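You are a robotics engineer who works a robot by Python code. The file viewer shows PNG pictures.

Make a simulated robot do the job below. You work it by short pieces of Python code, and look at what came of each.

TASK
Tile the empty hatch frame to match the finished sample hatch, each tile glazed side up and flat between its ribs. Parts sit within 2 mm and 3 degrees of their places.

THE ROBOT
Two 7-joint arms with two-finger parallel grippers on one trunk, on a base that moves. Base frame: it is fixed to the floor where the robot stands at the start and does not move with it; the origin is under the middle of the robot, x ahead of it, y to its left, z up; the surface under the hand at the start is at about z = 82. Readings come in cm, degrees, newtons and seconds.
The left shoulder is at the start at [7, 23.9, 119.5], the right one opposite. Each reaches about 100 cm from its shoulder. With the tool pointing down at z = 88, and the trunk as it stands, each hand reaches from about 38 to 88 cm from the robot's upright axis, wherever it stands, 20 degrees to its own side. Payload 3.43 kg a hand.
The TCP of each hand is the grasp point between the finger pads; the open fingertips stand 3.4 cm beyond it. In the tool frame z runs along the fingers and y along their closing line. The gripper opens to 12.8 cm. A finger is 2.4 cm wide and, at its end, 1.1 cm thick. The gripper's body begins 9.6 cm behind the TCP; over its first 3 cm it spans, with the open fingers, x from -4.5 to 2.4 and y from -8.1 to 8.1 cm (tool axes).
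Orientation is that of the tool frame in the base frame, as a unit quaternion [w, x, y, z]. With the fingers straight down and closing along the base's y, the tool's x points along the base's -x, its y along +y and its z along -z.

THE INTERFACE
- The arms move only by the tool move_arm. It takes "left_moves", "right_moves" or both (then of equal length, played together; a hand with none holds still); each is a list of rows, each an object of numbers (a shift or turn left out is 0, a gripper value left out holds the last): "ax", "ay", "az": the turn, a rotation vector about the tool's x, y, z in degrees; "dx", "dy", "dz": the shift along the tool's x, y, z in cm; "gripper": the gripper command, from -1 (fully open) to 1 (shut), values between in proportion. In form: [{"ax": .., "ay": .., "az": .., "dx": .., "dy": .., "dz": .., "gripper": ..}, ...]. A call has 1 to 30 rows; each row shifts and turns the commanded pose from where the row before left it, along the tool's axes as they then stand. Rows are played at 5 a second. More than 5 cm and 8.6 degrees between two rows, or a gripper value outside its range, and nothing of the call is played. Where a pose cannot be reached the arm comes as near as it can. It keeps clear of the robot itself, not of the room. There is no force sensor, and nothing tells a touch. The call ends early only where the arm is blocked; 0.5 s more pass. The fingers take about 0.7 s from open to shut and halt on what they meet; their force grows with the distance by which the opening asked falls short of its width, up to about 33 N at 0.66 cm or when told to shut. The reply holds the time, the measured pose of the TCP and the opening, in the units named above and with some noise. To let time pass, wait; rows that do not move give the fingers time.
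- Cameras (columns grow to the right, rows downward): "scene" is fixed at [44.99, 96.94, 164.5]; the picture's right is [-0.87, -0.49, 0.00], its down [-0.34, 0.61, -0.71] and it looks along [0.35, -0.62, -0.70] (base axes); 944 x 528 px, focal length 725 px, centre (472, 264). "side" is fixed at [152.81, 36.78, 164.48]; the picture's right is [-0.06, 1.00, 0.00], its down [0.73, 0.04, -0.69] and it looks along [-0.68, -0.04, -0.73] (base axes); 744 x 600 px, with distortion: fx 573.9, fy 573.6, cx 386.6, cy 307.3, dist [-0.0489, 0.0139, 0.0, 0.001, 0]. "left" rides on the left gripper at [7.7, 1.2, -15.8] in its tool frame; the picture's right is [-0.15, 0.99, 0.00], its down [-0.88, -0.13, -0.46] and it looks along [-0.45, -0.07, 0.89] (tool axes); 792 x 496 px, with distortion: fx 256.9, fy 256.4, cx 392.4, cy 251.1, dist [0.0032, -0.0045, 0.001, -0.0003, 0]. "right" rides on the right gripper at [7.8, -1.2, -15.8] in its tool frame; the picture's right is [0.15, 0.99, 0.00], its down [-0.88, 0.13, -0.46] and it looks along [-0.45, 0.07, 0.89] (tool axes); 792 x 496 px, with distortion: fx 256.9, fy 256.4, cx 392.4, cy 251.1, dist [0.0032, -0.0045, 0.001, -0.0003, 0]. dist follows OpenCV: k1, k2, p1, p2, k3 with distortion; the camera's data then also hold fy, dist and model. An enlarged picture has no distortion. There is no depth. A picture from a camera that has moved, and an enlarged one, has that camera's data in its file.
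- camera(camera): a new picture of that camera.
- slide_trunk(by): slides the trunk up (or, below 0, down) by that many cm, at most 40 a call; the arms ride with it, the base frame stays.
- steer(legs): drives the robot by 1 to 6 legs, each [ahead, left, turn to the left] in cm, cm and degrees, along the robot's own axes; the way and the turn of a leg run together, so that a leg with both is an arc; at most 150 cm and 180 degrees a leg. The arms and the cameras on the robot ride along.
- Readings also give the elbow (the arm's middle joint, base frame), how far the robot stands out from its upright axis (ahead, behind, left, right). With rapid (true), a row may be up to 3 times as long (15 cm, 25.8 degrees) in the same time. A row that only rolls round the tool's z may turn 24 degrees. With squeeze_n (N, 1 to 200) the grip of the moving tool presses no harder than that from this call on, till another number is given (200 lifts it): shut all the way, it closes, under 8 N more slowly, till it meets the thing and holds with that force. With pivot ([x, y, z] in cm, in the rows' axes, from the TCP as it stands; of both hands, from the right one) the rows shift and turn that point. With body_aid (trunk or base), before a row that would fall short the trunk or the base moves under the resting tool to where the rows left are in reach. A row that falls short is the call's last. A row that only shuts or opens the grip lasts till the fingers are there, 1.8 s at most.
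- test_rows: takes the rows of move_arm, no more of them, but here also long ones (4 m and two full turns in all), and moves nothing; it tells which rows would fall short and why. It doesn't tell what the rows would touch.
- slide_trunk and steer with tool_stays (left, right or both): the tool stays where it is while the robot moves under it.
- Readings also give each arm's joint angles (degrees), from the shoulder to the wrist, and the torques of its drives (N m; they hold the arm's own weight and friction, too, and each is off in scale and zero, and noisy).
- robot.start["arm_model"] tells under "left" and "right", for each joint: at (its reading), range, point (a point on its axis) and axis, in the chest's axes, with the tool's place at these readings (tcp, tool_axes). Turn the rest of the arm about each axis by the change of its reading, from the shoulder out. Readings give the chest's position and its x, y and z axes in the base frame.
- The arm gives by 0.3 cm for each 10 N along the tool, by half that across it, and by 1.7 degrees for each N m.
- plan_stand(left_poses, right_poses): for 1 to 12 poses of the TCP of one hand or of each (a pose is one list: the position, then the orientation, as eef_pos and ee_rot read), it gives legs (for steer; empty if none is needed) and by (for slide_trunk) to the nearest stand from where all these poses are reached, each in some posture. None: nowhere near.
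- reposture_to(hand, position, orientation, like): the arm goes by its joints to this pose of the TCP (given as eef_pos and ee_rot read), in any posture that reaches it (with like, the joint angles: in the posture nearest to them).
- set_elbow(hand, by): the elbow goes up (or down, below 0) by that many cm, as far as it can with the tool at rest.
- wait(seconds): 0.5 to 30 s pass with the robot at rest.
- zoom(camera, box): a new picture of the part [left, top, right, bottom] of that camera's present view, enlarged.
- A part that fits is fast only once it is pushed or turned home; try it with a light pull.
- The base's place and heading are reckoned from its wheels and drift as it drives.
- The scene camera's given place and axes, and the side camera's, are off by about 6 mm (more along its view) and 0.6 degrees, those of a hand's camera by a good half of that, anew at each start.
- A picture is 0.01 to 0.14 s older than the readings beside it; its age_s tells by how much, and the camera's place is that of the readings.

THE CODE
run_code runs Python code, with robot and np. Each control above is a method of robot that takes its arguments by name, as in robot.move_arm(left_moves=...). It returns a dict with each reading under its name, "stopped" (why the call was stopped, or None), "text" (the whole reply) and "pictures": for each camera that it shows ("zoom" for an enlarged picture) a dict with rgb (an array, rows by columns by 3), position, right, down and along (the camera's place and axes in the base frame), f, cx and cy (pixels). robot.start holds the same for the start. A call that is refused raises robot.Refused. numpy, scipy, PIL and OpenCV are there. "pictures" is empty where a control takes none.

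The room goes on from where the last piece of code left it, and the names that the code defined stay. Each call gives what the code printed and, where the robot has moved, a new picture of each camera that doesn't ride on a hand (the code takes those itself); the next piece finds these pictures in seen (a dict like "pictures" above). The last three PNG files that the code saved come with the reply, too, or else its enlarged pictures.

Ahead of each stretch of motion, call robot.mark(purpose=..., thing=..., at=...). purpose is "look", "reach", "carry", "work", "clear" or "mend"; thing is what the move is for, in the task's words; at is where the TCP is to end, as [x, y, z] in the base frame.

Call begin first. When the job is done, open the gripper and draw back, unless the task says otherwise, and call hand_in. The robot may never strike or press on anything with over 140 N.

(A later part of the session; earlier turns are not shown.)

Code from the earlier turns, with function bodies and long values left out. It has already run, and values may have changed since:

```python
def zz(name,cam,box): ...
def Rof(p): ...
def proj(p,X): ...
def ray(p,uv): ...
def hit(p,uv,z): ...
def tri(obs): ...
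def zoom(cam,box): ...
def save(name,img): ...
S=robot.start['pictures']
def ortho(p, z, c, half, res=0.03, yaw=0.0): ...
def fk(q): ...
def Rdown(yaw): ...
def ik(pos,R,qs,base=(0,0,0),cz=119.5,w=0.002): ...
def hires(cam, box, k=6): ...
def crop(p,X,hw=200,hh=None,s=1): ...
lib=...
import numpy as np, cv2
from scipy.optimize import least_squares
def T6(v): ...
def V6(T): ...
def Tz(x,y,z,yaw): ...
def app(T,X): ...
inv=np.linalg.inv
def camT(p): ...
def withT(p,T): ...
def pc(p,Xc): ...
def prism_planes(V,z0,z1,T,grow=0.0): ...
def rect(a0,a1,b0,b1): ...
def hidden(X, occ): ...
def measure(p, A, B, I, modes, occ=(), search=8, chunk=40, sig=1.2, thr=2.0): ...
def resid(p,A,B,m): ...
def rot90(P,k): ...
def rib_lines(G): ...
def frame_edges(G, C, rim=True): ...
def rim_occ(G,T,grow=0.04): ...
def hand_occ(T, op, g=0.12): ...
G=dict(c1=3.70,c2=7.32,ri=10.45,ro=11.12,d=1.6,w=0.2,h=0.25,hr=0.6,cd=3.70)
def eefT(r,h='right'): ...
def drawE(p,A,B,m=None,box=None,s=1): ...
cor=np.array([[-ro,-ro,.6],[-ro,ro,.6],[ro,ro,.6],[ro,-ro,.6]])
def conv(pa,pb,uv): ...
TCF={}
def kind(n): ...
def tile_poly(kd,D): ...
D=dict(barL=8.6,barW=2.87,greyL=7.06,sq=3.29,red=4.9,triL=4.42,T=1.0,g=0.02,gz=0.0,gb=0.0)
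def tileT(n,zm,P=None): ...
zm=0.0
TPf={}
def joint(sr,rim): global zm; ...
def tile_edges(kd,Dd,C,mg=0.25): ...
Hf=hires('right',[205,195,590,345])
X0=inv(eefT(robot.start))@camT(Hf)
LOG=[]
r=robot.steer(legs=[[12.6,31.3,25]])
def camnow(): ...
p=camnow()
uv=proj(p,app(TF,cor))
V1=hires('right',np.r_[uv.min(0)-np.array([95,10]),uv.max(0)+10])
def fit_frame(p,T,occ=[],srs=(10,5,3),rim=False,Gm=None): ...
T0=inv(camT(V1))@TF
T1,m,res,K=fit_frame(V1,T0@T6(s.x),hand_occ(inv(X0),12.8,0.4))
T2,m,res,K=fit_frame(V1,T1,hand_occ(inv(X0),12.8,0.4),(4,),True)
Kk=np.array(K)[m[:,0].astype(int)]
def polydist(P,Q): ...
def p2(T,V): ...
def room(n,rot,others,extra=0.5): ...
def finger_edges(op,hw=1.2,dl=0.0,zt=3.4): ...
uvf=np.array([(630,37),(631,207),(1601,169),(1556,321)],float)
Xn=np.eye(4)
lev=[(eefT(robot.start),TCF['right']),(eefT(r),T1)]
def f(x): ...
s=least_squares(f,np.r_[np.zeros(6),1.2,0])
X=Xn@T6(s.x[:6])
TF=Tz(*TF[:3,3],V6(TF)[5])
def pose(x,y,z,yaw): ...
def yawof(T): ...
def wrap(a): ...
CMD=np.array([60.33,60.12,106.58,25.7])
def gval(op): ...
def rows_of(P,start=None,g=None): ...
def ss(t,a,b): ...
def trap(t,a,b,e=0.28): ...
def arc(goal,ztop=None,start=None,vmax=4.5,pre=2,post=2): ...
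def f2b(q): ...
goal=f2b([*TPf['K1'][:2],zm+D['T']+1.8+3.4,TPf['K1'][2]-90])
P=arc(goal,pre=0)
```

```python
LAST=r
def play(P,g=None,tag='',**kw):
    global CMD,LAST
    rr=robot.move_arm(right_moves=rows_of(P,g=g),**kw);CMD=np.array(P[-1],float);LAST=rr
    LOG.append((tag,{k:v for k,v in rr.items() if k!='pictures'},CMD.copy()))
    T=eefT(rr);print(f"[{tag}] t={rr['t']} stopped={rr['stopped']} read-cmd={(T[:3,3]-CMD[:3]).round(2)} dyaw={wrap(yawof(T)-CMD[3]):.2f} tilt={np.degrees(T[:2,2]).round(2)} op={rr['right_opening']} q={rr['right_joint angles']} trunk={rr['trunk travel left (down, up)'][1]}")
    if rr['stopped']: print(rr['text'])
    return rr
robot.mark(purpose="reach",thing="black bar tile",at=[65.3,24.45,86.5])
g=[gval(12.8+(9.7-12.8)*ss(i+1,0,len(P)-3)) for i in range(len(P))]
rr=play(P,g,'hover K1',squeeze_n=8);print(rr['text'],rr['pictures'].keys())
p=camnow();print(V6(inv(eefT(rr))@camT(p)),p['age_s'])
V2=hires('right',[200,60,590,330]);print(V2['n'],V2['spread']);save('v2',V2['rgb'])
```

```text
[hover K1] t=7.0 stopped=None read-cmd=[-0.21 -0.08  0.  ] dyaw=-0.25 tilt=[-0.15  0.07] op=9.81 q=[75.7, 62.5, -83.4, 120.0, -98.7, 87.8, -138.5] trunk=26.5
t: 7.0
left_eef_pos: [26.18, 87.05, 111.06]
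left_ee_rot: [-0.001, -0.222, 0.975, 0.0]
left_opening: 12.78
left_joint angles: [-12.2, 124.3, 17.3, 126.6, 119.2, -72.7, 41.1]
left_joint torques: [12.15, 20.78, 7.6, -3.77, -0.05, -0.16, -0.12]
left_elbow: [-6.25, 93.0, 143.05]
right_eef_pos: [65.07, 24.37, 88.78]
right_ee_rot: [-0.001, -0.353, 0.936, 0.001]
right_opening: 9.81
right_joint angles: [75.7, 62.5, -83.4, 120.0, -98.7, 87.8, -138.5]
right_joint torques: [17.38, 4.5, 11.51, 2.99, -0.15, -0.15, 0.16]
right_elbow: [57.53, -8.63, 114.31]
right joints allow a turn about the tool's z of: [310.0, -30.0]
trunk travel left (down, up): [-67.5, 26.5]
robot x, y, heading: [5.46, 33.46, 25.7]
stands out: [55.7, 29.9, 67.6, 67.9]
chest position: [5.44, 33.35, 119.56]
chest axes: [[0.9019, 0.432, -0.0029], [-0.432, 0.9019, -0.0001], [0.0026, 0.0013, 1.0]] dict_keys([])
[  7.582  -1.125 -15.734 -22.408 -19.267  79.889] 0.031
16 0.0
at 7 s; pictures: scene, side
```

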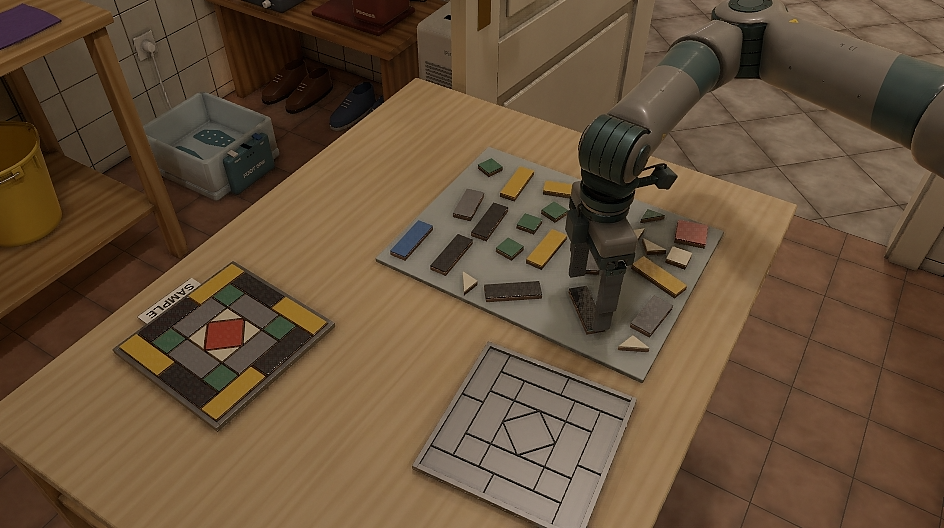

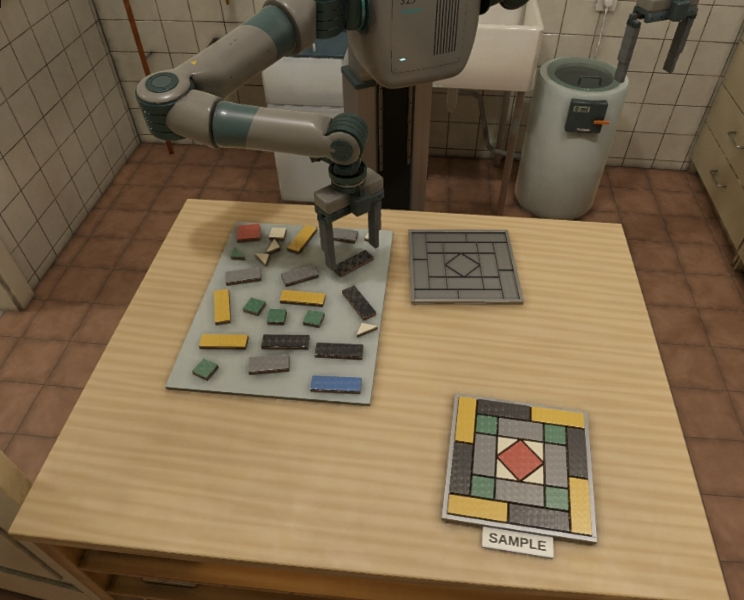

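View /workdir/runs/start0/v2.png

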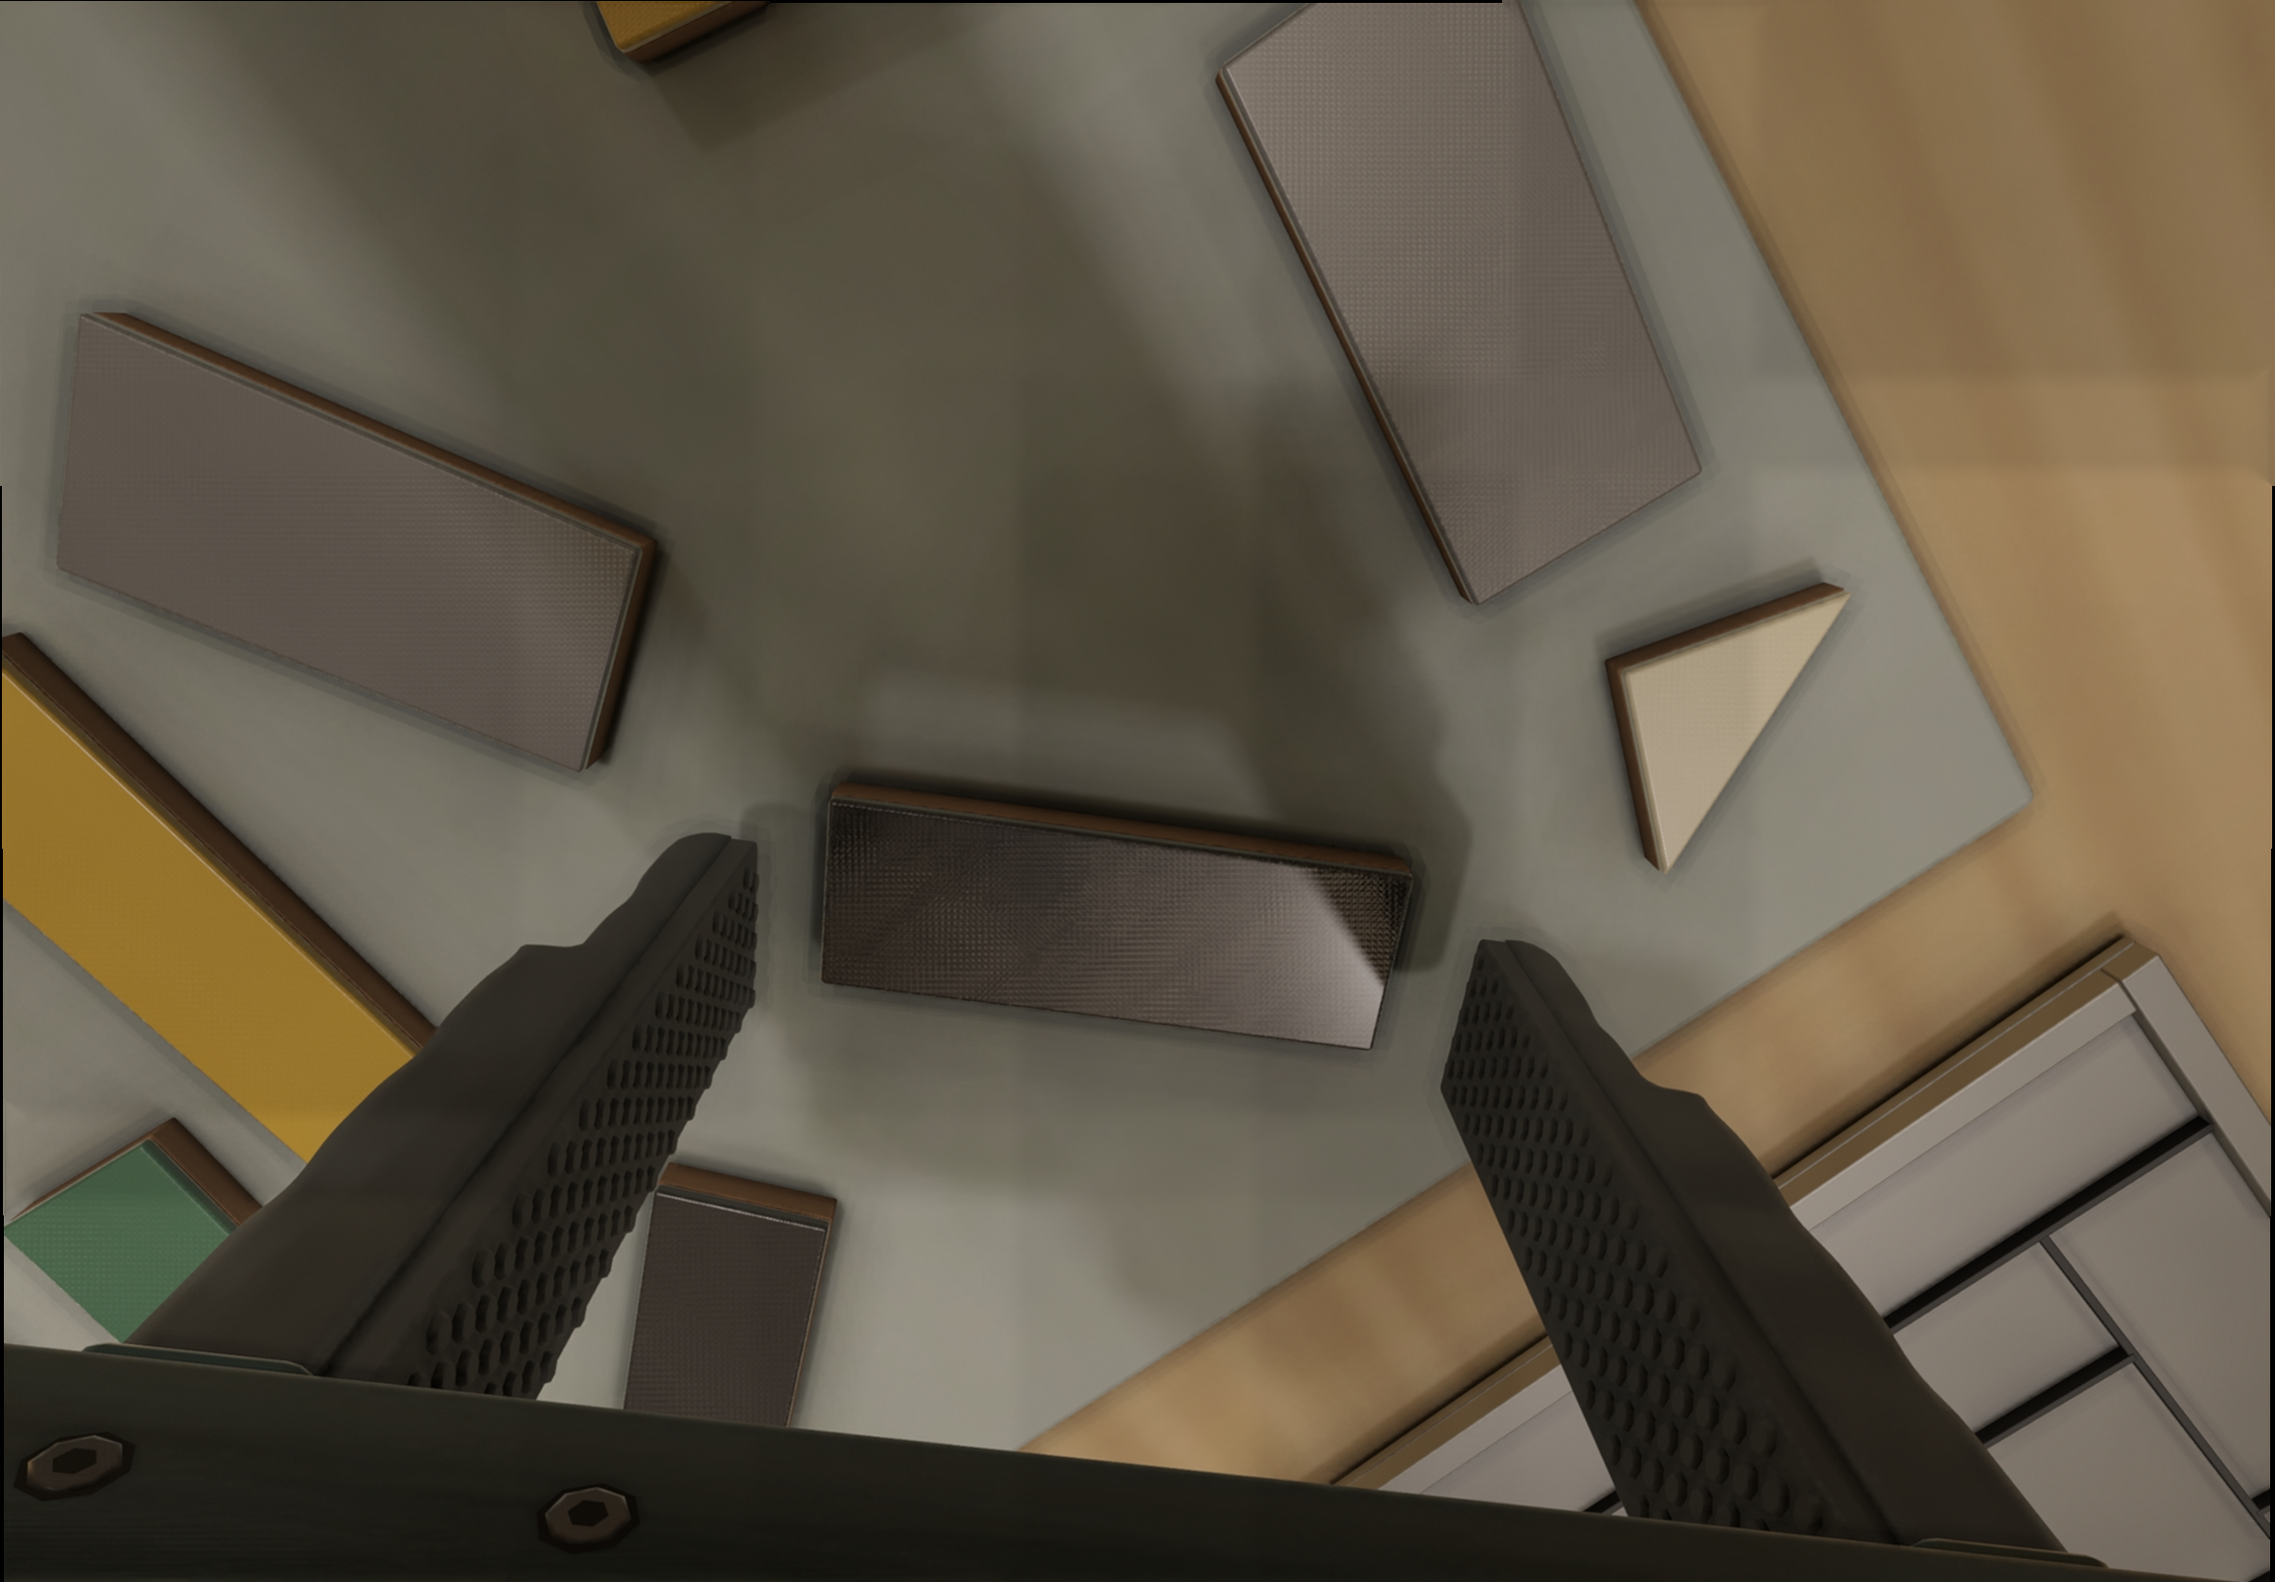

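```python
TT={n:tileT(n,zm) for n in TPf}   # pose of each tile (bottom middle) in the frame's axes
def tocc(n,T,grow=0.06): return prism_planes(tile_poly(kind(n),D),0.0,D['T'],T,grow)
def collect(p,T,occ,sr,skip=(),rim=True,frame=True,held=None):
    # measure edges of everything that lies at a known place; T: frame in camera
    out=[];O={n:tocc(n,T@TT[n]) for n in TT if n!=held}
    if frame:
        A,B,I,M,K=frame_edges(G,inv(T)[:3,3],rim);oo=occ+[O[n] for n in O if np.abs(TT[n][:2,3]).max()<12];ro_=rim_occ(G,T)
        m=measure(p,app(T,A),app(T,B),I@T[:3,:3].T,M,{e:(oo+ro_ if K[e]=='rib' else oo) for e in range(len(K))},search=sr)
        if len(m): out.append(('frame',A,B,m,K))
    for n in O:
        if n in skip: continue
        Tt=T@TT[n];A,B,I,M,K=tile_edges(kind(n),D,inv(Tt)[:3,3])
        oo=occ+[O[o] for o in O if o!=n and np.linalg.norm(TT[o][:2,3]-TT[n][:2,3])<10.5]
        if np.abs(TT[n][:2,3]).max()<12: oo=oo+rim_occ(G,T,0.02)
        m=measure(p,app(Tt,A),app(Tt,B),I@Tt[:3,:3].T,M,oo,search=sr)
        if len(m): out.append((n,app(TT[n],A),app(TT[n],B),m,K))
    return out
def solve_cam(p,T,data,fs,prior=None):
    AA=np.concatenate([A[m[:,0].astype(int)]+m[:,1:2]*(B-A)[m[:,0].astype(int)] for n,A,B,m,K in data]);mm=np.concatenate([d[3] for d in data])
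    def f(v):
        Tq=T@T6(v);r_=((pc(p,app(Tq,AA))-mm[:,2:4])*mm[:,4:6]).sum(1)
        return r_ if prior is None else np.r_[r_,prior(Tq)]
    s=least_squares(f,np.zeros(6),loss='cauchy',f_scale=fs);return T@T6(s.x),s.fun[:len(AA)],mm
def localize(p,T,occ,srs=(25,12,5,3),**kw):
    for sr in srs:
        data=collect(p,T,occ,sr,**kw);T,res,mm=solve_cam(p,T,data,max(.7,sr/5))
    return T,res,data
def report(res,data,by=1):
    i=0;S_={}
    for n,A,B,m,K in data:
        for row in m:
            k=K[int(row[0])];k=k if isinstance(k,str) else k[0];S_.setdefault((n,k) if by else k,[]).append(res[i]);i+=1
    print('  '.join(f"{k}:{len(v)}/{np.median(v):+.2f}/{1.48*np.median(np.abs(v-np.median(v))):.2f}" for k,v in S_.items()))
Tc=inv(eefT(rr)@X)@TF
Tc2,res,data=localize(V2,Tc,hand_occ(inv(X),9.81,0.2));report(res,data)
Tft=inv(Tc2)@inv(X);print(Tft[:3,3],yawof(Tft),np.degrees(Tft[:2,2]),TPf['K1'],V6(eefT(rr)@X@Tc2))
ps={}
for cam,k in(('side','side_a'),('scene','scene_a')):
    u=proj(withT(S[cam],inv(TCF[k])),app(Tft,[0,0,3.4]));ps[cam]=hires(cam,[u[0]-50,u[1]-30,u[0]+50,u[1]+30]);q=ps[cam]
    im=cv2.resize(np.clip(q['rgb']*1.6,0,255).astype(np.uint8),None,fx=2,fy=2,interpolation=cv2.INTER_CUBIC)
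    for sy in(-1,1):
        for sx in(-1,1):
            for yy in (0,1.1):
                u=pc(q,app(TCF[k]@Tft,[sx*1.17,sy*(4.92+yy),3.4]))*2;cv2.circle(im,tuple(((u-.5)*16).astype(int).tolist()),24,(255,0,0),-1,cv2.LINE_AA,4)
    c=pc(q,app(TCF[k]@Tft,[0,0,3.4]))*2;save('ft_'+cam,im[int(max(c[1]-350,0)):int(c[1]+350),int(max(c[0]-450,0)):int(c[0]+450)])
save('c1',np.clip(cv2.resize(V2['rgb'][760:1100,700:1000],None,fx=3,fy=3,interpolation=cv2.INTER_CUBIC)*2.2,0,255))
```

```text
('frame', 'rib'):21/+0.15/0.21  ('frame', 'rim_of'):3/+0.53/0.01  ('frame', 'rim_if'):4/+0.04/0.04  ('frame', 'rim_on'):7/-0.07/0.05  ('frame', 'rim_in'):6/+0.05/0.11  ('R1', 'far'):20/+0.08/0.74  ('R1', 'bot'):14/+0.16/0.21  ('T1', 'far'):8/-0.70/0.12  ('T1', 'bot'):9/-0.14/0.10  ('K1', 'far'):22/+0.09/0.76  ('R3', 'far'):10/-2.66/0.30  ('R3', 'bot'):12/-0.09/0.23  ('K2', 'bot'):3/-0.26/0.00  ('Y2', 'far'):7/-0.38/0.04  ('Y2', 'bot'):11/-0.18/0.03
[  0.342 -23.03    6.574] 38.63138260026738 [-0.128  0.109] [  0.388 -22.967 128.751] [63.644 47.354 82.192 -0.036  0.016  2.695]
at 7 s; pictures: ft_side.png, ft_scene.png, c1.png
```

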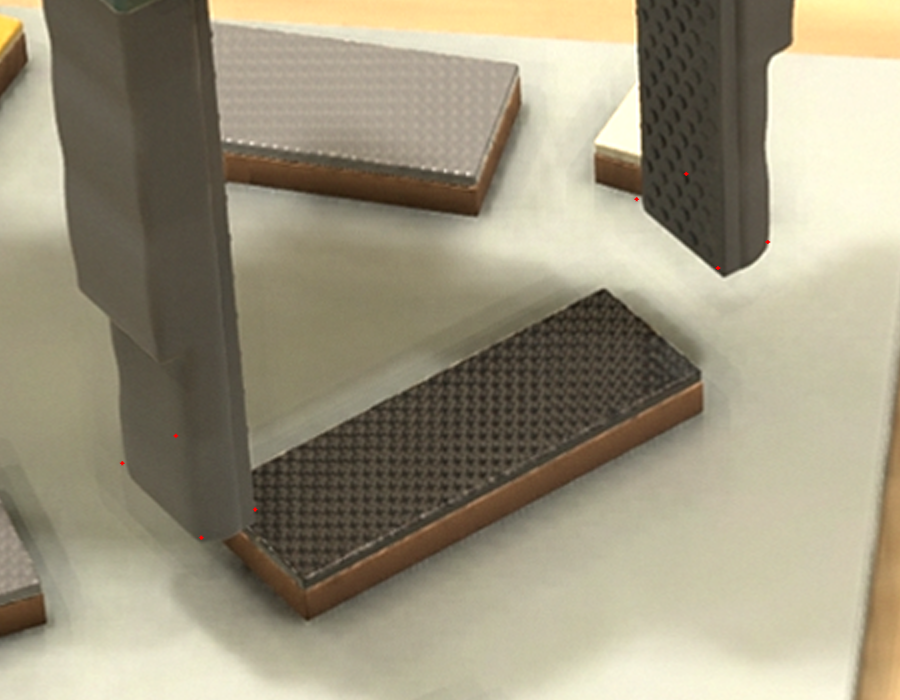

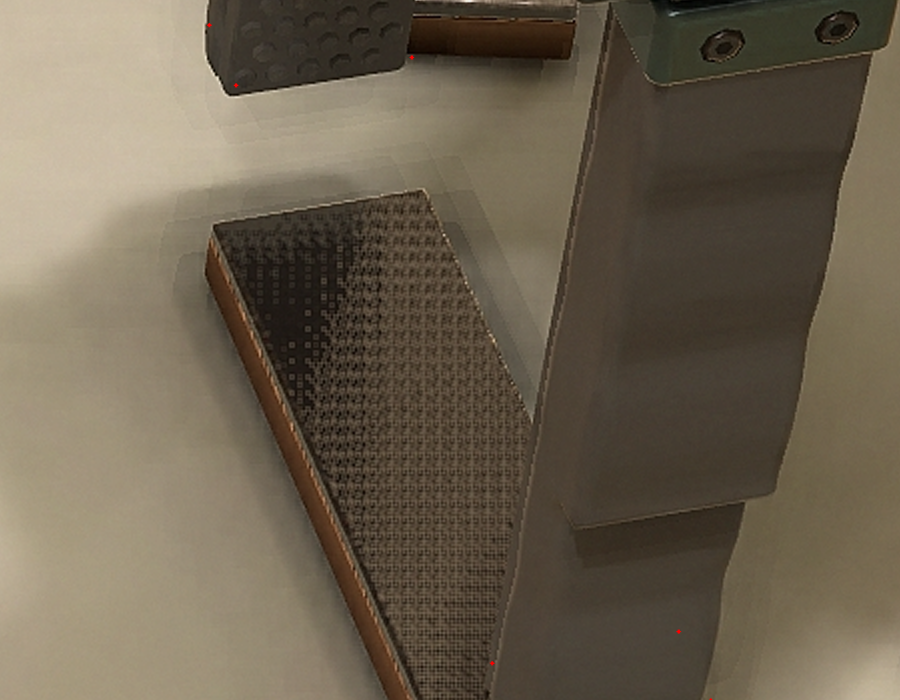

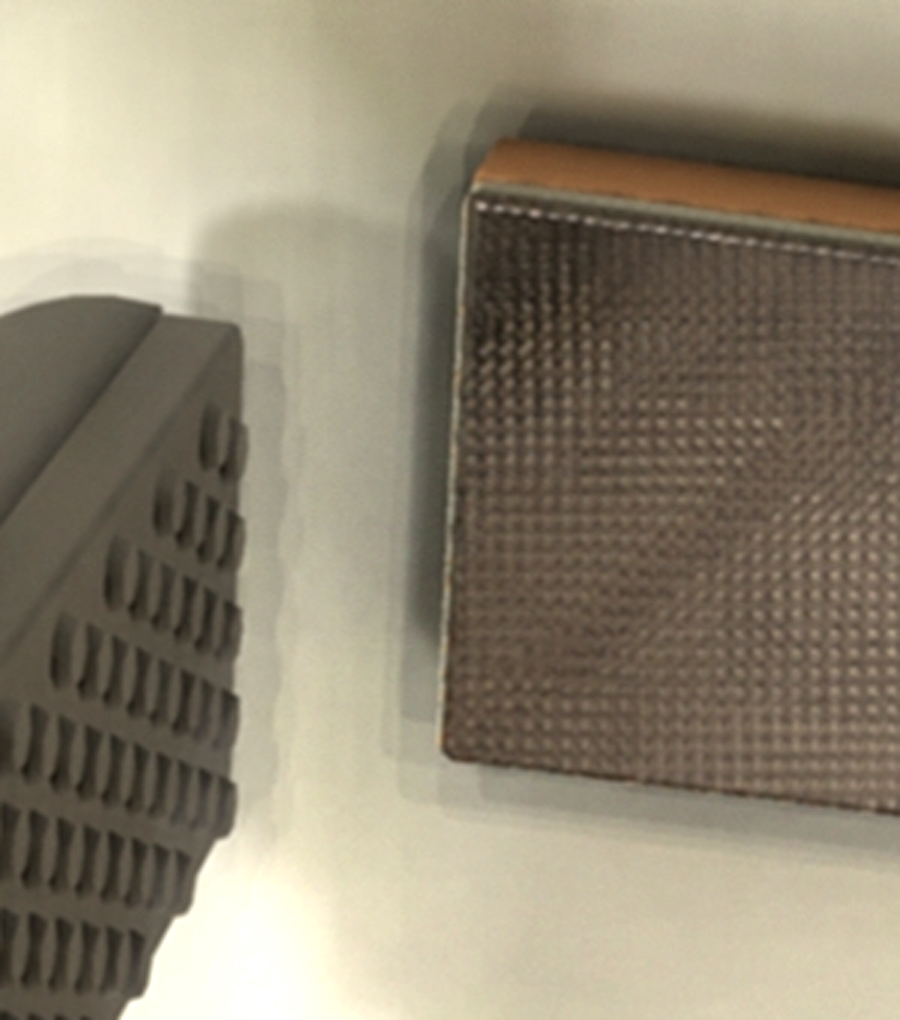

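```python
def pad_edges(op,hw,dl,Ct,zt=3.4):
    # silhouette edges of both pads for a camera at Ct (tool axes)
    A=[];B=[];I=[]
    for s in(-1,1):
        y=s*(op/2+dl)
        if s*(Ct[1]-y)<0:   # inner face seen
            fx=-1 if Ct[0]>0 else 1
            A+=[[hw-.12,y,zt],[fx*hw,y,zt-.12],[-fx*hw,y+s*0.05,zt]];B+=[[-hw+.12,y,zt],[fx*hw,y,zt-1.5],[-fx*hw,y+s*0.26,zt]];I+=[[0,0,-1],[-fx,0,0],[0,0,-1]]
    return np.array(A).reshape(-1,3),np.array(B).reshape(-1,3),np.array(I,float).reshape(-1,3)
FV=[(Hf,None,12.82),(V1,None,12.82),(V2,None,9.81),(ps['side'],TCF['side_a']@inv(Tc2),9.81),(ps['scene'],TCF['scene_a']@inv(Tc2),9.81)]
lev=[(eefT(robot.start),TCF['right']),(eefT(r),T1),(eefT(rr),Tc2)]
xh=np.r_[V6(inv(Xn)@X),1.17,0.02]
def handeye(FV,lev,xh,srs=(7,4,3),show=False):
    for sr in srs:
        X=Xn@T6(xh[:6]);ms=[]
        for p,Tx,op in FV:
            T=inv(X) if Tx is None else Tx@inv(X);Ct=inv(T)[:3,3];A,B,I=pad_edges(op,xh[6],xh[7],Ct)
            ms.append((Ct,measure(p,app(T,A),app(T,B),I@T[:3,:3].T,['dark']*len(A),search=sr,chunk=25)))
        def f(x,parts=False):
            X=Xn@T6(x[:6]);o=[]
            for (p,Tx,op),(Ct,m) in zip(FV,ms):
                T=inv(X) if Tx is None else Tx@inv(X);A,B,I=pad_edges(op,x[6],x[7],Ct);o.append(resid(p,app(T,A),app(T,B),m))
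            l=np.concatenate([np.degrees((a@X@b)[:2,2])/0.05 for a,b in lev])
            if parts: return o,l
            return np.r_[np.concatenate(o),l,x[:3]/.35,x[3:6]/.4,(x[6]-1.2)/.05,(x[7]-0.02)/0.05]
        s=least_squares(f,xh,loss='soft_l1');xh=s.x
    if show:
        o,l=f(xh,True)
        for a,(Ct,m) in zip(o,ms): print({int(e):a[m[:,0]==e].round(1).tolist() for e in np.unique(m[:,0])})
        print(l)
    return xh
xh=handeye(FV,lev,xh,show=True);print(xh);X=Xn@T6(xh[:6]);print(X)
Tft=inv(Tc2)@inv(X);print(Tft[:3,3],yawof(Tft),np.degrees(Tft[:2,2]),TPf['K1'],V6(eefT(rr)@X@Tc2),V6(eefT(r)@X@T1))
```

```text
{0: [-0.7, -0.2, -0.1, -0.1, -0.3, -0.3], 1: [-0.2, -0.1], 2: [-0.2], 3: [-0.3, -0.4, -0.4, -0.4, -0.4, -0.4], 4: [0.0, 0.1], 5: [0.1]}
{0: [-0.8, -0.1, -0.1, -0.1, -0.5, -0.4], 1: [-0.2, -0.1], 2: [-0.3]}
{0: [-0.2, 0.7, 0.8, 1.1, 0.8, 0.7], 1: [-0.1, -0.0], 2: [-0.0], 3: [0.4, 0.4, 0.2, 0.2, 0.3, 0.2], 4: [0.1, 0.2], 5: [0.3]}
{0: [-0.1, -0.1], 1: [-0.2]}
{0: [0.9, 0.9, 0.9], 1: [0.3]}
[ 0.676 -0.512 -1.354  0.041 -0.036  0.376]
[ 0.01   0.158 -0.297 -0.443  0.163  0.38   1.17   0.078]
[[  0.141  -0.878  -0.458   7.746]
 [  0.99    0.122   0.072  -1.14 ]
 [ -0.007  -0.463   0.886 -16.137]
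 [  0.      0.      0.      1.   ]]
[  0.394 -22.977   6.35 ] 38.59718922646544 [-0.145  0.093] [  0.388 -22.967 128.751] [63.582 47.301 82.422 -0.019 -0.001  2.729] [63.713 47.34  82.433 -0.004 -0.068  2.856]
at 7 s; pictures: none, as the robot has not moved
```

```python
D['hb']=0.72
def tile_edges(n,Dd,C,mg=0.2):
    kd=kind(n);V=tile_poly(kd,Dd);V0=tile_poly(kd,D);A=[];B=[];I=[];M=[];K=[]
    for i in range(len(V)):
        P,Q=V[i],V[(i+1)%len(V)];d=(Q-P)/np.linalg.norm(Q-P);o=np.array([d[1],-d[0]])
        tn=o@(C[:2]-V0[i])/(C[2]-D['T'])
        def add(ins,z,md,k):
            A.append(np.r_[P+d*mg-o*ins,z]);B.append(np.r_[Q-d*mg-o*ins,z]);I.append(np.r_[-o,0]);M.append(md);K.append((k,i))
        if tn>0.1:
            add(Dd['gb'],0,'bot','bot')
            if n[0]!='D': add(0.0,Dd['hb'],(-1,1,0) if n[0] in 'KRGBX' else (0,.6,0),'mid')
        elif tn<-0.02:
            add(Dd['g'],Dd['T']-Dd['gz'],{'Y':(.7,0,-.7),'G':(-1,1,0),'D':(1,-1,0),'T':'light','C':'light'}.get(n[0],'any'),'far')
    return np.array(A).reshape(-1,3),np.array(B).reshape(-1,3),np.array(I).reshape(-1,3),M,K
src=lib[lib.index('def measure'):lib.index('def resid')].replace("if isinstance(md,str): sc=","""if isinstance(md,str) and md=='bot':
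                sc=ndi.gaussian_filter1d((pr[:,0]-pr[:,1])/(pr.sum(1)+60),sig*2,order=1,mode='nearest')*2*150+np.maximum(-D.mean(1),0)*0.6
            elif isinstance(md,str): sc=""")
exec(src)
def collect(p,T,occ,sr,skip=(),rim=True,frame=True,held=None):
    out=[];O={n:tocc(n,T@TT[n]) for n in TT if n!=held}
    if frame:
        A,B,I,M,K=frame_edges(G,inv(T)[:3,3],rim);oo=occ+[O[n] for n in O if np.abs(TT[n][:2,3]).max()<12];ro_=rim_occ(G,T)
        m=measure(p,app(T,A),app(T,B),I@T[:3,:3].T,M,{e:(oo+ro_ if K[e]=='rib' else oo) for e in range(len(K))},search=sr)
        if len(m): out.append(('frame',A,B,m,K))
    for n in O:
        if n in skip: continue
        Tt=T@TT[n];A,B,I,M,K=tile_edges(n,D,inv(Tt)[:3,3])
        oo=occ+[O[o] for o in O if o!=n and np.linalg.norm(TT[o][:2,3]-TT[n][:2,3])<10.5]
        if np.abs(TT[n][:2,3]).max()<12: oo=oo+rim_occ(G,T,0.02)+rib_occ(T,TT[n][:2,3])
        m=measure(p,app(Tt,A),app(Tt,B),I@Tt[:3,:3].T,M,oo,search=sr)
        if len(m): out.append((n,app(TT[n],A),app(TT[n],B),m,K))
    return out
def rib_occ(T,c,rad=6.5):
    o=[]
    for (P,Q),mg in rib_lines(G):
        if np.linalg.norm((P+Q)/2-c)>rad: continue
        d=(Q-P)/np.linalg.norm(Q-P);n=np.array([-d[1],d[0]])*G['w']/2
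        o.append(prism_planes([P-n,Q-n,Q+n,P+n],0,G['h'],T,0.01))
    return o
def fit_tile(p,n,Tc,Tt,occ,sig=(9,9,.001,.001,.001,90),srs=(8,4,3),T0=None):
    # Tt: tile in the frame's axes; sig: prior spread of x,y,z (cm) and roll,pitch,yaw (deg) about T0
    T0=Tt if T0 is None else T0
    for sr in srs:
        T=Tc@Tt;A,B,I,M,K=tile_edges(n,D,inv(T)[:3,3]);m=measure(p,app(T,A),app(T,B),I@T[:3,:3].T,M,occ,search=sr,chunk=25)
        if len(m)<3: return Tt,np.zeros(0),[(n,A,B,m,K)],np.full(6,9.)
        fs=max(.7,sr/4);v0=V6(inv(T0)@Tt)
        def f(v):
            Tq=Tc@T0@T6(v);r_=resid(p,app(Tq,A),app(Tq,B),m)
            return np.r_[np.sign(r_)*fs*np.sqrt(np.log1p((r_/fs)**2))/1.5,v/np.array(sig)]
        s=least_squares(f,v0);Tt=T0@T6(s.x)
    sd=np.sqrt(np.diag(inv(s.jac.T@s.jac)));T=Tc@Tt
    return Tt,resid(p,app(T,A),app(T,B),m),[(n,A,B,m,K)],sd
hocc=hand_occ(inv(X),9.81,0.12)
Tc2,res,data=localize(V2,Tc2,hocc,(6,4));report(res,data)
Tt,res,dd,sd=fit_tile(V2,'K1',Tc2,TT['K1'],hocc);report(res,dd);print(V6(Tt),V6(TT['K1']),sd)
Tft=inv(Tc2)@inv(X);print(Tft[:3,3],yawof(Tft),np.degrees(Tft[:2,2]))
```

```text
('frame', 'rib'):23/+0.17/0.14  ('frame', 'rim_of'):3/+0.39/0.00  ('frame', 'rim_if'):4/+0.14/0.06  ('frame', 'rim_on'):7/-0.00/0.05  ('frame', 'rim_in'):6/-0.00/0.10  ('Y1', 'mid'):2/+0.03/0.19  ('R1', 'far'):20/-0.16/0.50  ('R1', 'bot'):14/+0.03/0.14  ('R1', 'mid'):14/-0.18/0.15  ('T1', 'far'):8/-1.05/0.09  ('T1', 'bot'):10/-0.14/0.06  ('T1', 'mid'):10/-0.17/0.16  ('K1', 'far'):22/-0.43/0.75  ('K1', 'bot'):14/+0.44/0.22  ('K1', 'mid'):14/-0.27/0.28  ('R3', 'far'):12/-3.18/1.09  ('R3', 'mid'):20/-0.42/0.21  ('R3', 'bot'):14/+0.10/0.24  ('K2', 'bot'):3/-0.44/0.03  ('K2', 'mid'):3/-0.94/0.05  ('Y2', 'far'):7/-0.80/0.04  ('Y2', 'bot'):12/+0.02/0.09  ('Y2',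 'mid'):11/-0.36/0.13  ('G3', 'bot'):3/+0.06/0.00  ('G3', 'mid'):2/-1.26/0.02
('K1', 'far'):35/-0.13/0.57  ('K1', 'bot'):22/+0.46/0.19  ('K1', 'mid'):23/-0.27/0.27
[  0.388 -22.967   0.4     0.      0.    128.751] [  0.388 -22.967   0.4     0.      0.    128.751] [0.008 0.003 0.001 0.001 0.001 0.082]
[  0.392 -22.984   6.344] 38.59193430863214 [-0.123  0.138]
at 7 s; pictures: none, as the robot has not moved
```

```python
def fit_tile(p,n,Tc,Tt,occ,sig=(9,9,.001,.001,.001,90),srs=(8,4,3),T0=None):
    T0=Tt if T0 is None else T0
    for sr in srs:
        T=Tc@Tt;A,B,I,M,K=tile_edges(n,D,inv(T)[:3,3]);m=measure(p,app(T,A),app(T,B),I@T[:3,:3].T,M,occ,search=sr,chunk=25)
        if len(m)<3: return Tt,np.zeros(0),[(n,A,B,m[:0],K)],np.full(6,9.)
        fs=max(.8,sr/4);v0=V6(inv(T0)@Tt)
        def f(dv):
            v=v0+dv;Tq=Tc@T0@T6(v);r_=resid(p,app(Tq,A),app(Tq,B),m)
            return np.r_[np.sign(r_)*fs*np.sqrt(np.log1p((r_/fs)**2))/1.5,v/np.array(sig)]
        s=least_squares(f,np.zeros(6),method='lm',diff_step=None);Tt=T0@T6(v0+s.x)
    sd=np.sqrt(np.diag(inv(s.jac.T@s.jac)));T=Tc@Tt
    return Tt,resid(p,app(T,A),app(T,B),m),[(n,A,B,m,K)],sd
D['hb']=0.73
Tt,res,dd,sd=fit_tile(V2,'K1',Tc2,TT['K1'],hocc);report(res,dd);print(V6(Tt),sd)
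def tool4(Tc):
    T=inv(Tc)@inv(X);return np.r_[T[:3,3],yawof(T)]
def step(df):
    # shift in the frame's axes -> new commanded pose
    return CMD+np.r_[TF[:3,:3]@df[:3],df[3]]
def line(goal,n,lat=0.6):
    t=np.arange(1,n+1)/n;P=CMD+ss(t,0,lat)[:,None]*(goal-CMD);P[:,2]=CMD[2]+(goal[2]-CMD[2])*(0.5*ss(t,0,1)+0.5*(1-(1-t)**2));return P
TF=Tz(63.62,47.31,82.42,2.78)
want=np.r_[Tt[:2,3],zm+D['T']-0.5+3.4,V6(Tt)[5]-90];df=want-tool4(Tc2);df[3]=wrap(df[3]);print(df)
assert np.abs(df[:2]).max()<0.1 and abs(df[3])<0.6
P=line(step(df),4);P=np.r_[P,P[-1:],P[-1:]]
rr=play(P,[None]*5+[1.0],'grip K1',squeeze_n=8)
V3=hires('right',[264,115,520,270]);print(V3['n'])
Tc3,res,data=localize(V3,inv(Tz(*want[:3],0)@pose(0,0,0,want[3])@X),hand_occ(inv(X),8.6,0.12),(14,6,4),skip=('K1',));report(res,data)
print(tool4(Tc3)-want,np.degrees((inv(Tc3)@inv(X))[:2,2]))
Tt3,res,dd,sd=fit_tile(V3,'K1',Tc3,Tt,hand_occ(inv(X),8.6,0.05));report(res,dd);print(V6(Tt3),sd)
HT=X@Tc3@Tt3;print('in hand',V6(inv(pose(0,0,0,0))@HT),HT[:3,3])
save('v3',V3['rgb'])
```

```text
('K1', 'far'):35/+0.11/0.27  ('K1', 'bot'):22/+0.30/0.25  ('K1', 'mid'):23/-0.18/0.09
[  0.383 -22.963   0.4     0.      0.    128.701] [0.007 0.003 0.001 0.001 0.001 0.076]
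[-0.01   0.022 -2.079  0.109]
[grip K1] t=9.2 stopped=None read-cmd=[-0.27 -0.03  0.19] dyaw=-0.32 tilt=[-0.4   0.09] op=8.55 q=[73.6, 62.2, -84.2, 119.2, -100.7, 86.0, -138.8] trunk=26.5
4
('R1', 'far'):11/-2.37/0.58  ('R1', 'bot'):8/+0.04/0.31  ('R1', 'mid'):8/-0.21/0.28  ('T1', 'far'):6/-1.19/0.10  ('T1', 'bot'):10/-0.26/0.24  ('T1', 'mid'):9/-0.26/0.18  ('R3', 'far'):2/-0.70/0.05  ('R3', 'mid'):11/-0.11/0.17  ('R3', 'bot'):6/+0.03/0.11
[-0.044 -0.056 -0.025 -0.085] [-0.198  0.101]
('K1', 'far'):24/-0.06/0.20  ('K1', 'bot'):14/+0.21/0.16  ('K1', 'mid'):25/-0.12/0.11
[  0.387 -22.96    0.4     0.      0.    128.725] [9.    0.006 0.001 0.001 0.001 0.07 ]
in hand [ 0.08   0.003 -3.84  -0.231  0.087 90.109] [-0.08   0.003  3.84 ]
at 9 s; pictures: scene, side, v3.png
```

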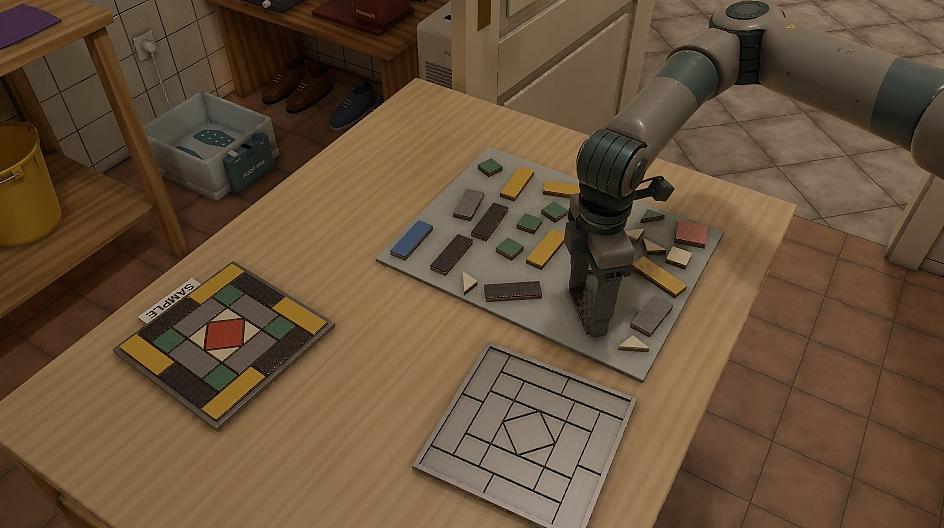

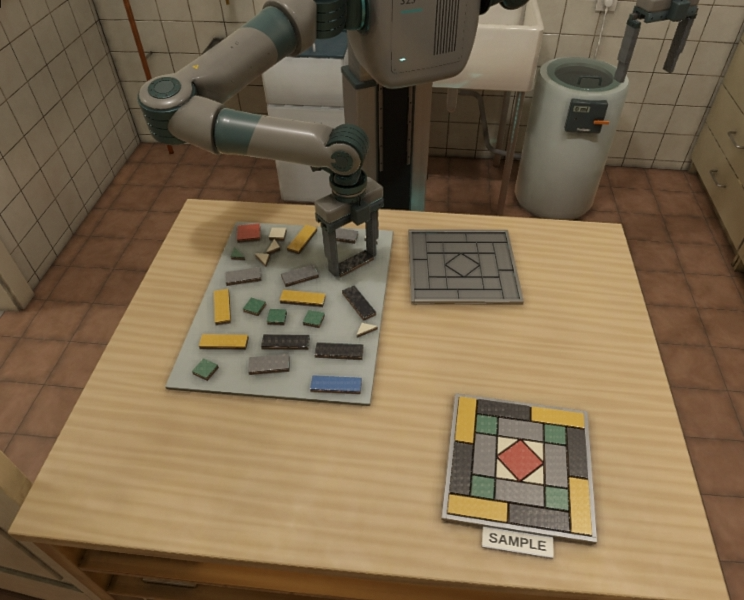

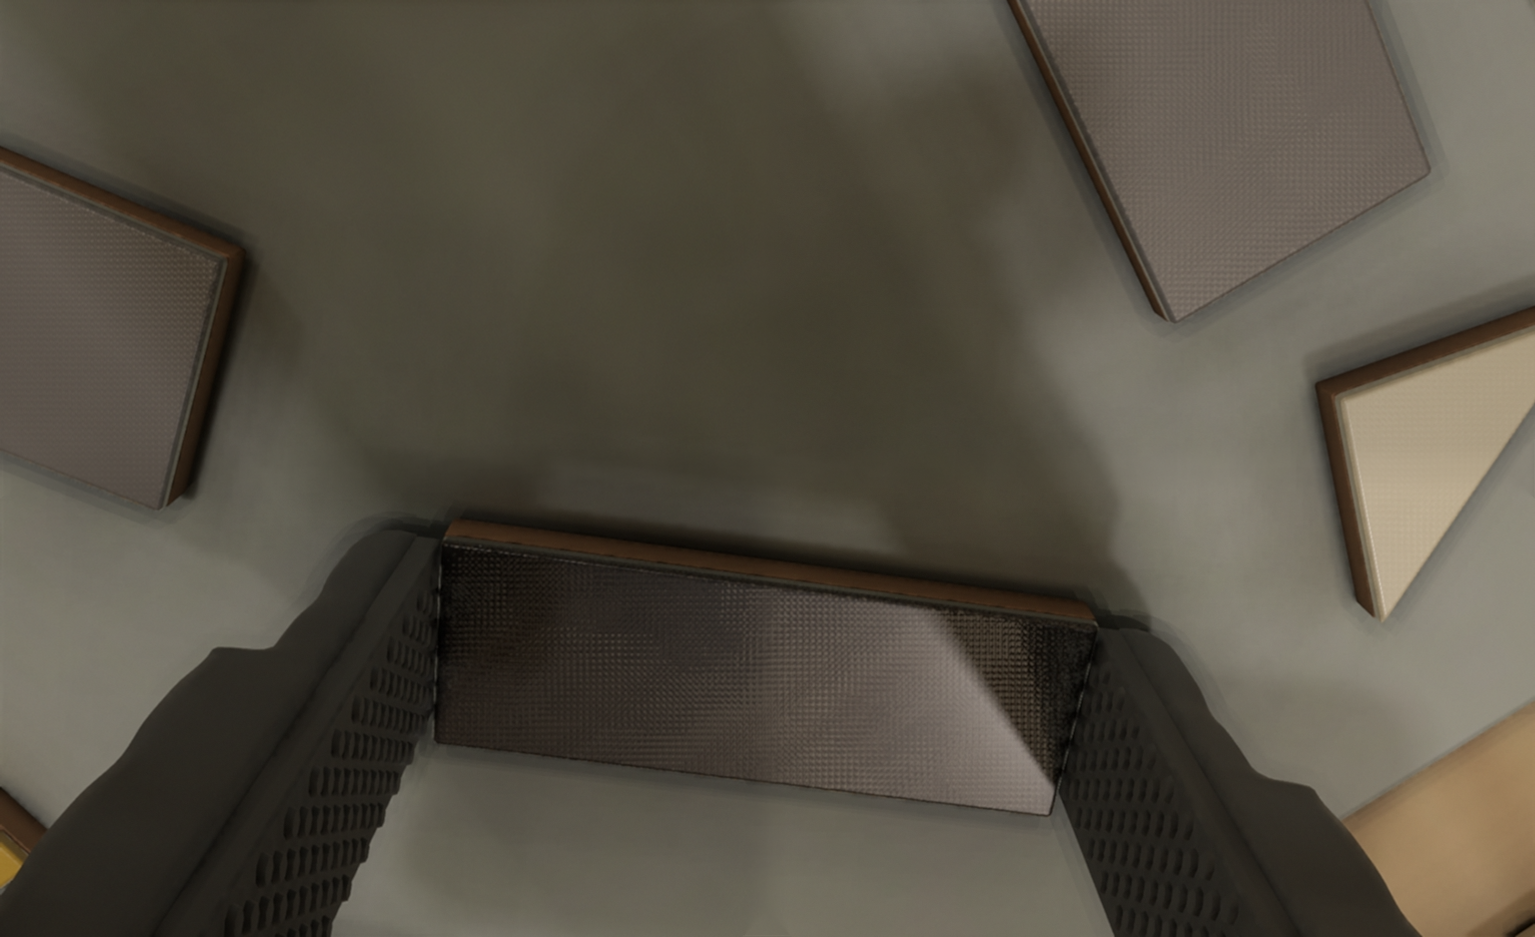

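```python
CELL={}
for k in range(4):
    CELL['Y%d'%k]=(*rot90((-6.07,-8.93),k),90*k);CELL['K%d'%k]=(*rot90((2.857,-8.93),k),90*k);CELL['R%d'%k]=(*rot90((0,-5.5155),k),90*k)
    CELL['G%d'%k]=(*rot90((-5.5155,-5.5155),k),90*k);CELL['T%d'%k]=(*rot90((-2.76,-2.76),k),135+90*k)
CELL['D']=(0,0,45)
def arc(goal,ztop,start=None,vmax=4.6,tail=(1.5,0.55,0.12,0.0),head=(0.35,1.3)):
    # up, over, and straight down on the last rows
    s0=np.array(CMD if start is None else start,float);goal=np.array(goal,float)
    for N in range(4,26):
        t=np.arange(1,N+1)/N;h=trap(t,0,1,0.25);P=s0+h[:,None]*(goal-s0)
        za,zb=s0[2]+head[-1],goal[2]+tail[0];u=np.arange(1,N+1)
        P[:,2]=ztop+(za-ztop)*(1-np.clip(u/min(3,N/2),0,1))**2+(zb-ztop)*(1-np.clip((N-u)/min(3,N/2),0,1))**2
        Q=np.r_[[s0],[s0+[0,0,z,0] for z in head],P,[goal+[0,0,z,0] for z in tail[1:]]];d=np.diff(Q,axis=0)
        if np.linalg.norm(d[:,:3],axis=1).max()<=vmax and np.abs(d[:,3]).max()<=8.4: return Q[1:]
    raise Exception('too long')
def tile_goal(cell,z,HT,psi):
    # tool pose (a,b,z,yaw) in the frame's axes that puts the held tile at the cell, bottom at z
    a,b,y=CELL[cell];Th=pose(0,0,0,psi)@HT;sym={'G':90,'D':90,'T':360}.get(cell[0],180)
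    psi=psi+((y-V6(Th)[5]+sym/2)%sym-sym/2);Th=pose(0,0,0,psi)@HT
    return np.r_[np.array([a,b,z])-Th[:3,3],psi]
def predTc(q): return inv(pose(*q)@X)
OFF=tool4(Tc3);OFF=CMD-f2b(OFF);print('cmd offset',OFF)
want=tile_goal('K1',0.9,HT,0);goal=f2b(want)+OFF*[.7,.7,1,.7];print(want,goal)
P=arc(goal,max(CMD[2],goal[2])+3.5);print(len(P),robot.test_rows(right_moves=rows_of(P))['text'])
robot.mark(purpose="carry",thing="black bar tile",at=f2b(tile_goal('K1',0,HT,0))[:3].round(1).tolist())
rr=play(P,None,'carry K1')
V4=hires('right',[200,50,590,290]);print(V4['n'])
held='K1'
def held_occ(n,HT,g=0.08): return [prism_planes(tile_poly(kind(n),D),0,D['T'],inv(X)@HT,g)]
Tc4,res,data=localize(V4,predTc(want),hand_occ(inv(X),8.55,0.12)+held_occ('K1',HT),(16,8,4),held='K1');report(res,data)
print(tool4(Tc4)-want,np.degrees((inv(Tc4)@inv(X))[:2,2]))
Tt4,res,dd,sd=fit_tile(V4,'K1',Tc4,inv(Tc4)@inv(X)@HT,hand_occ(inv(X),8.55,0.05),sig=(.1,.1,.01,.3,.1,1));report(res,dd);print(V6(Tt4),CELL['K1'],sd)
HT4=X@Tc4@Tt4;print(V6(inv(HT)@HT4))
save('v4',V4['rgb'][::2,::2])
```

```text
cmd offset [0.192 0.138 0.036 0.286]
[ 8.85   2.854  4.74  -0.109] [72.456 50.687 87.196  2.871]
13 every row is in reach
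[carry K1] t=12.7 stopped=None read-cmd=[-0.28 -0.09  0.06] dyaw=-0.01 tilt=[ 0.23 -0.11] op=8.55 q=[77.8, 25.7, -83.1, 82.5, -101.5, 90.1, -101.0] trunk=26.5
16
('frame', 'rib'):313/-0.07/0.20  ('frame', 'rim_of'):62/+0.09/0.15  ('frame', 'rim_if'):71/+0.33/0.89
[ 0.002 -0.011 -0.058  0.142] [ 0.094 -0.301]
('K1', 'far'):24/-0.63/0.36  ('K1', 'bot'):24/-0.19/0.19  ('K1', 'mid'):25/-0.18/0.10
[ 8.936  2.826  0.838 -0.369  0.417 90.148] (np.float64(8.93), np.float64(2.857), 90) [0.1   0.006 0.01  0.239 0.099 0.076]
[ 0.     0.003 -0.004  0.216 -0.003  0.007]
at 13 s; pictures: scene, side, v4.png
```

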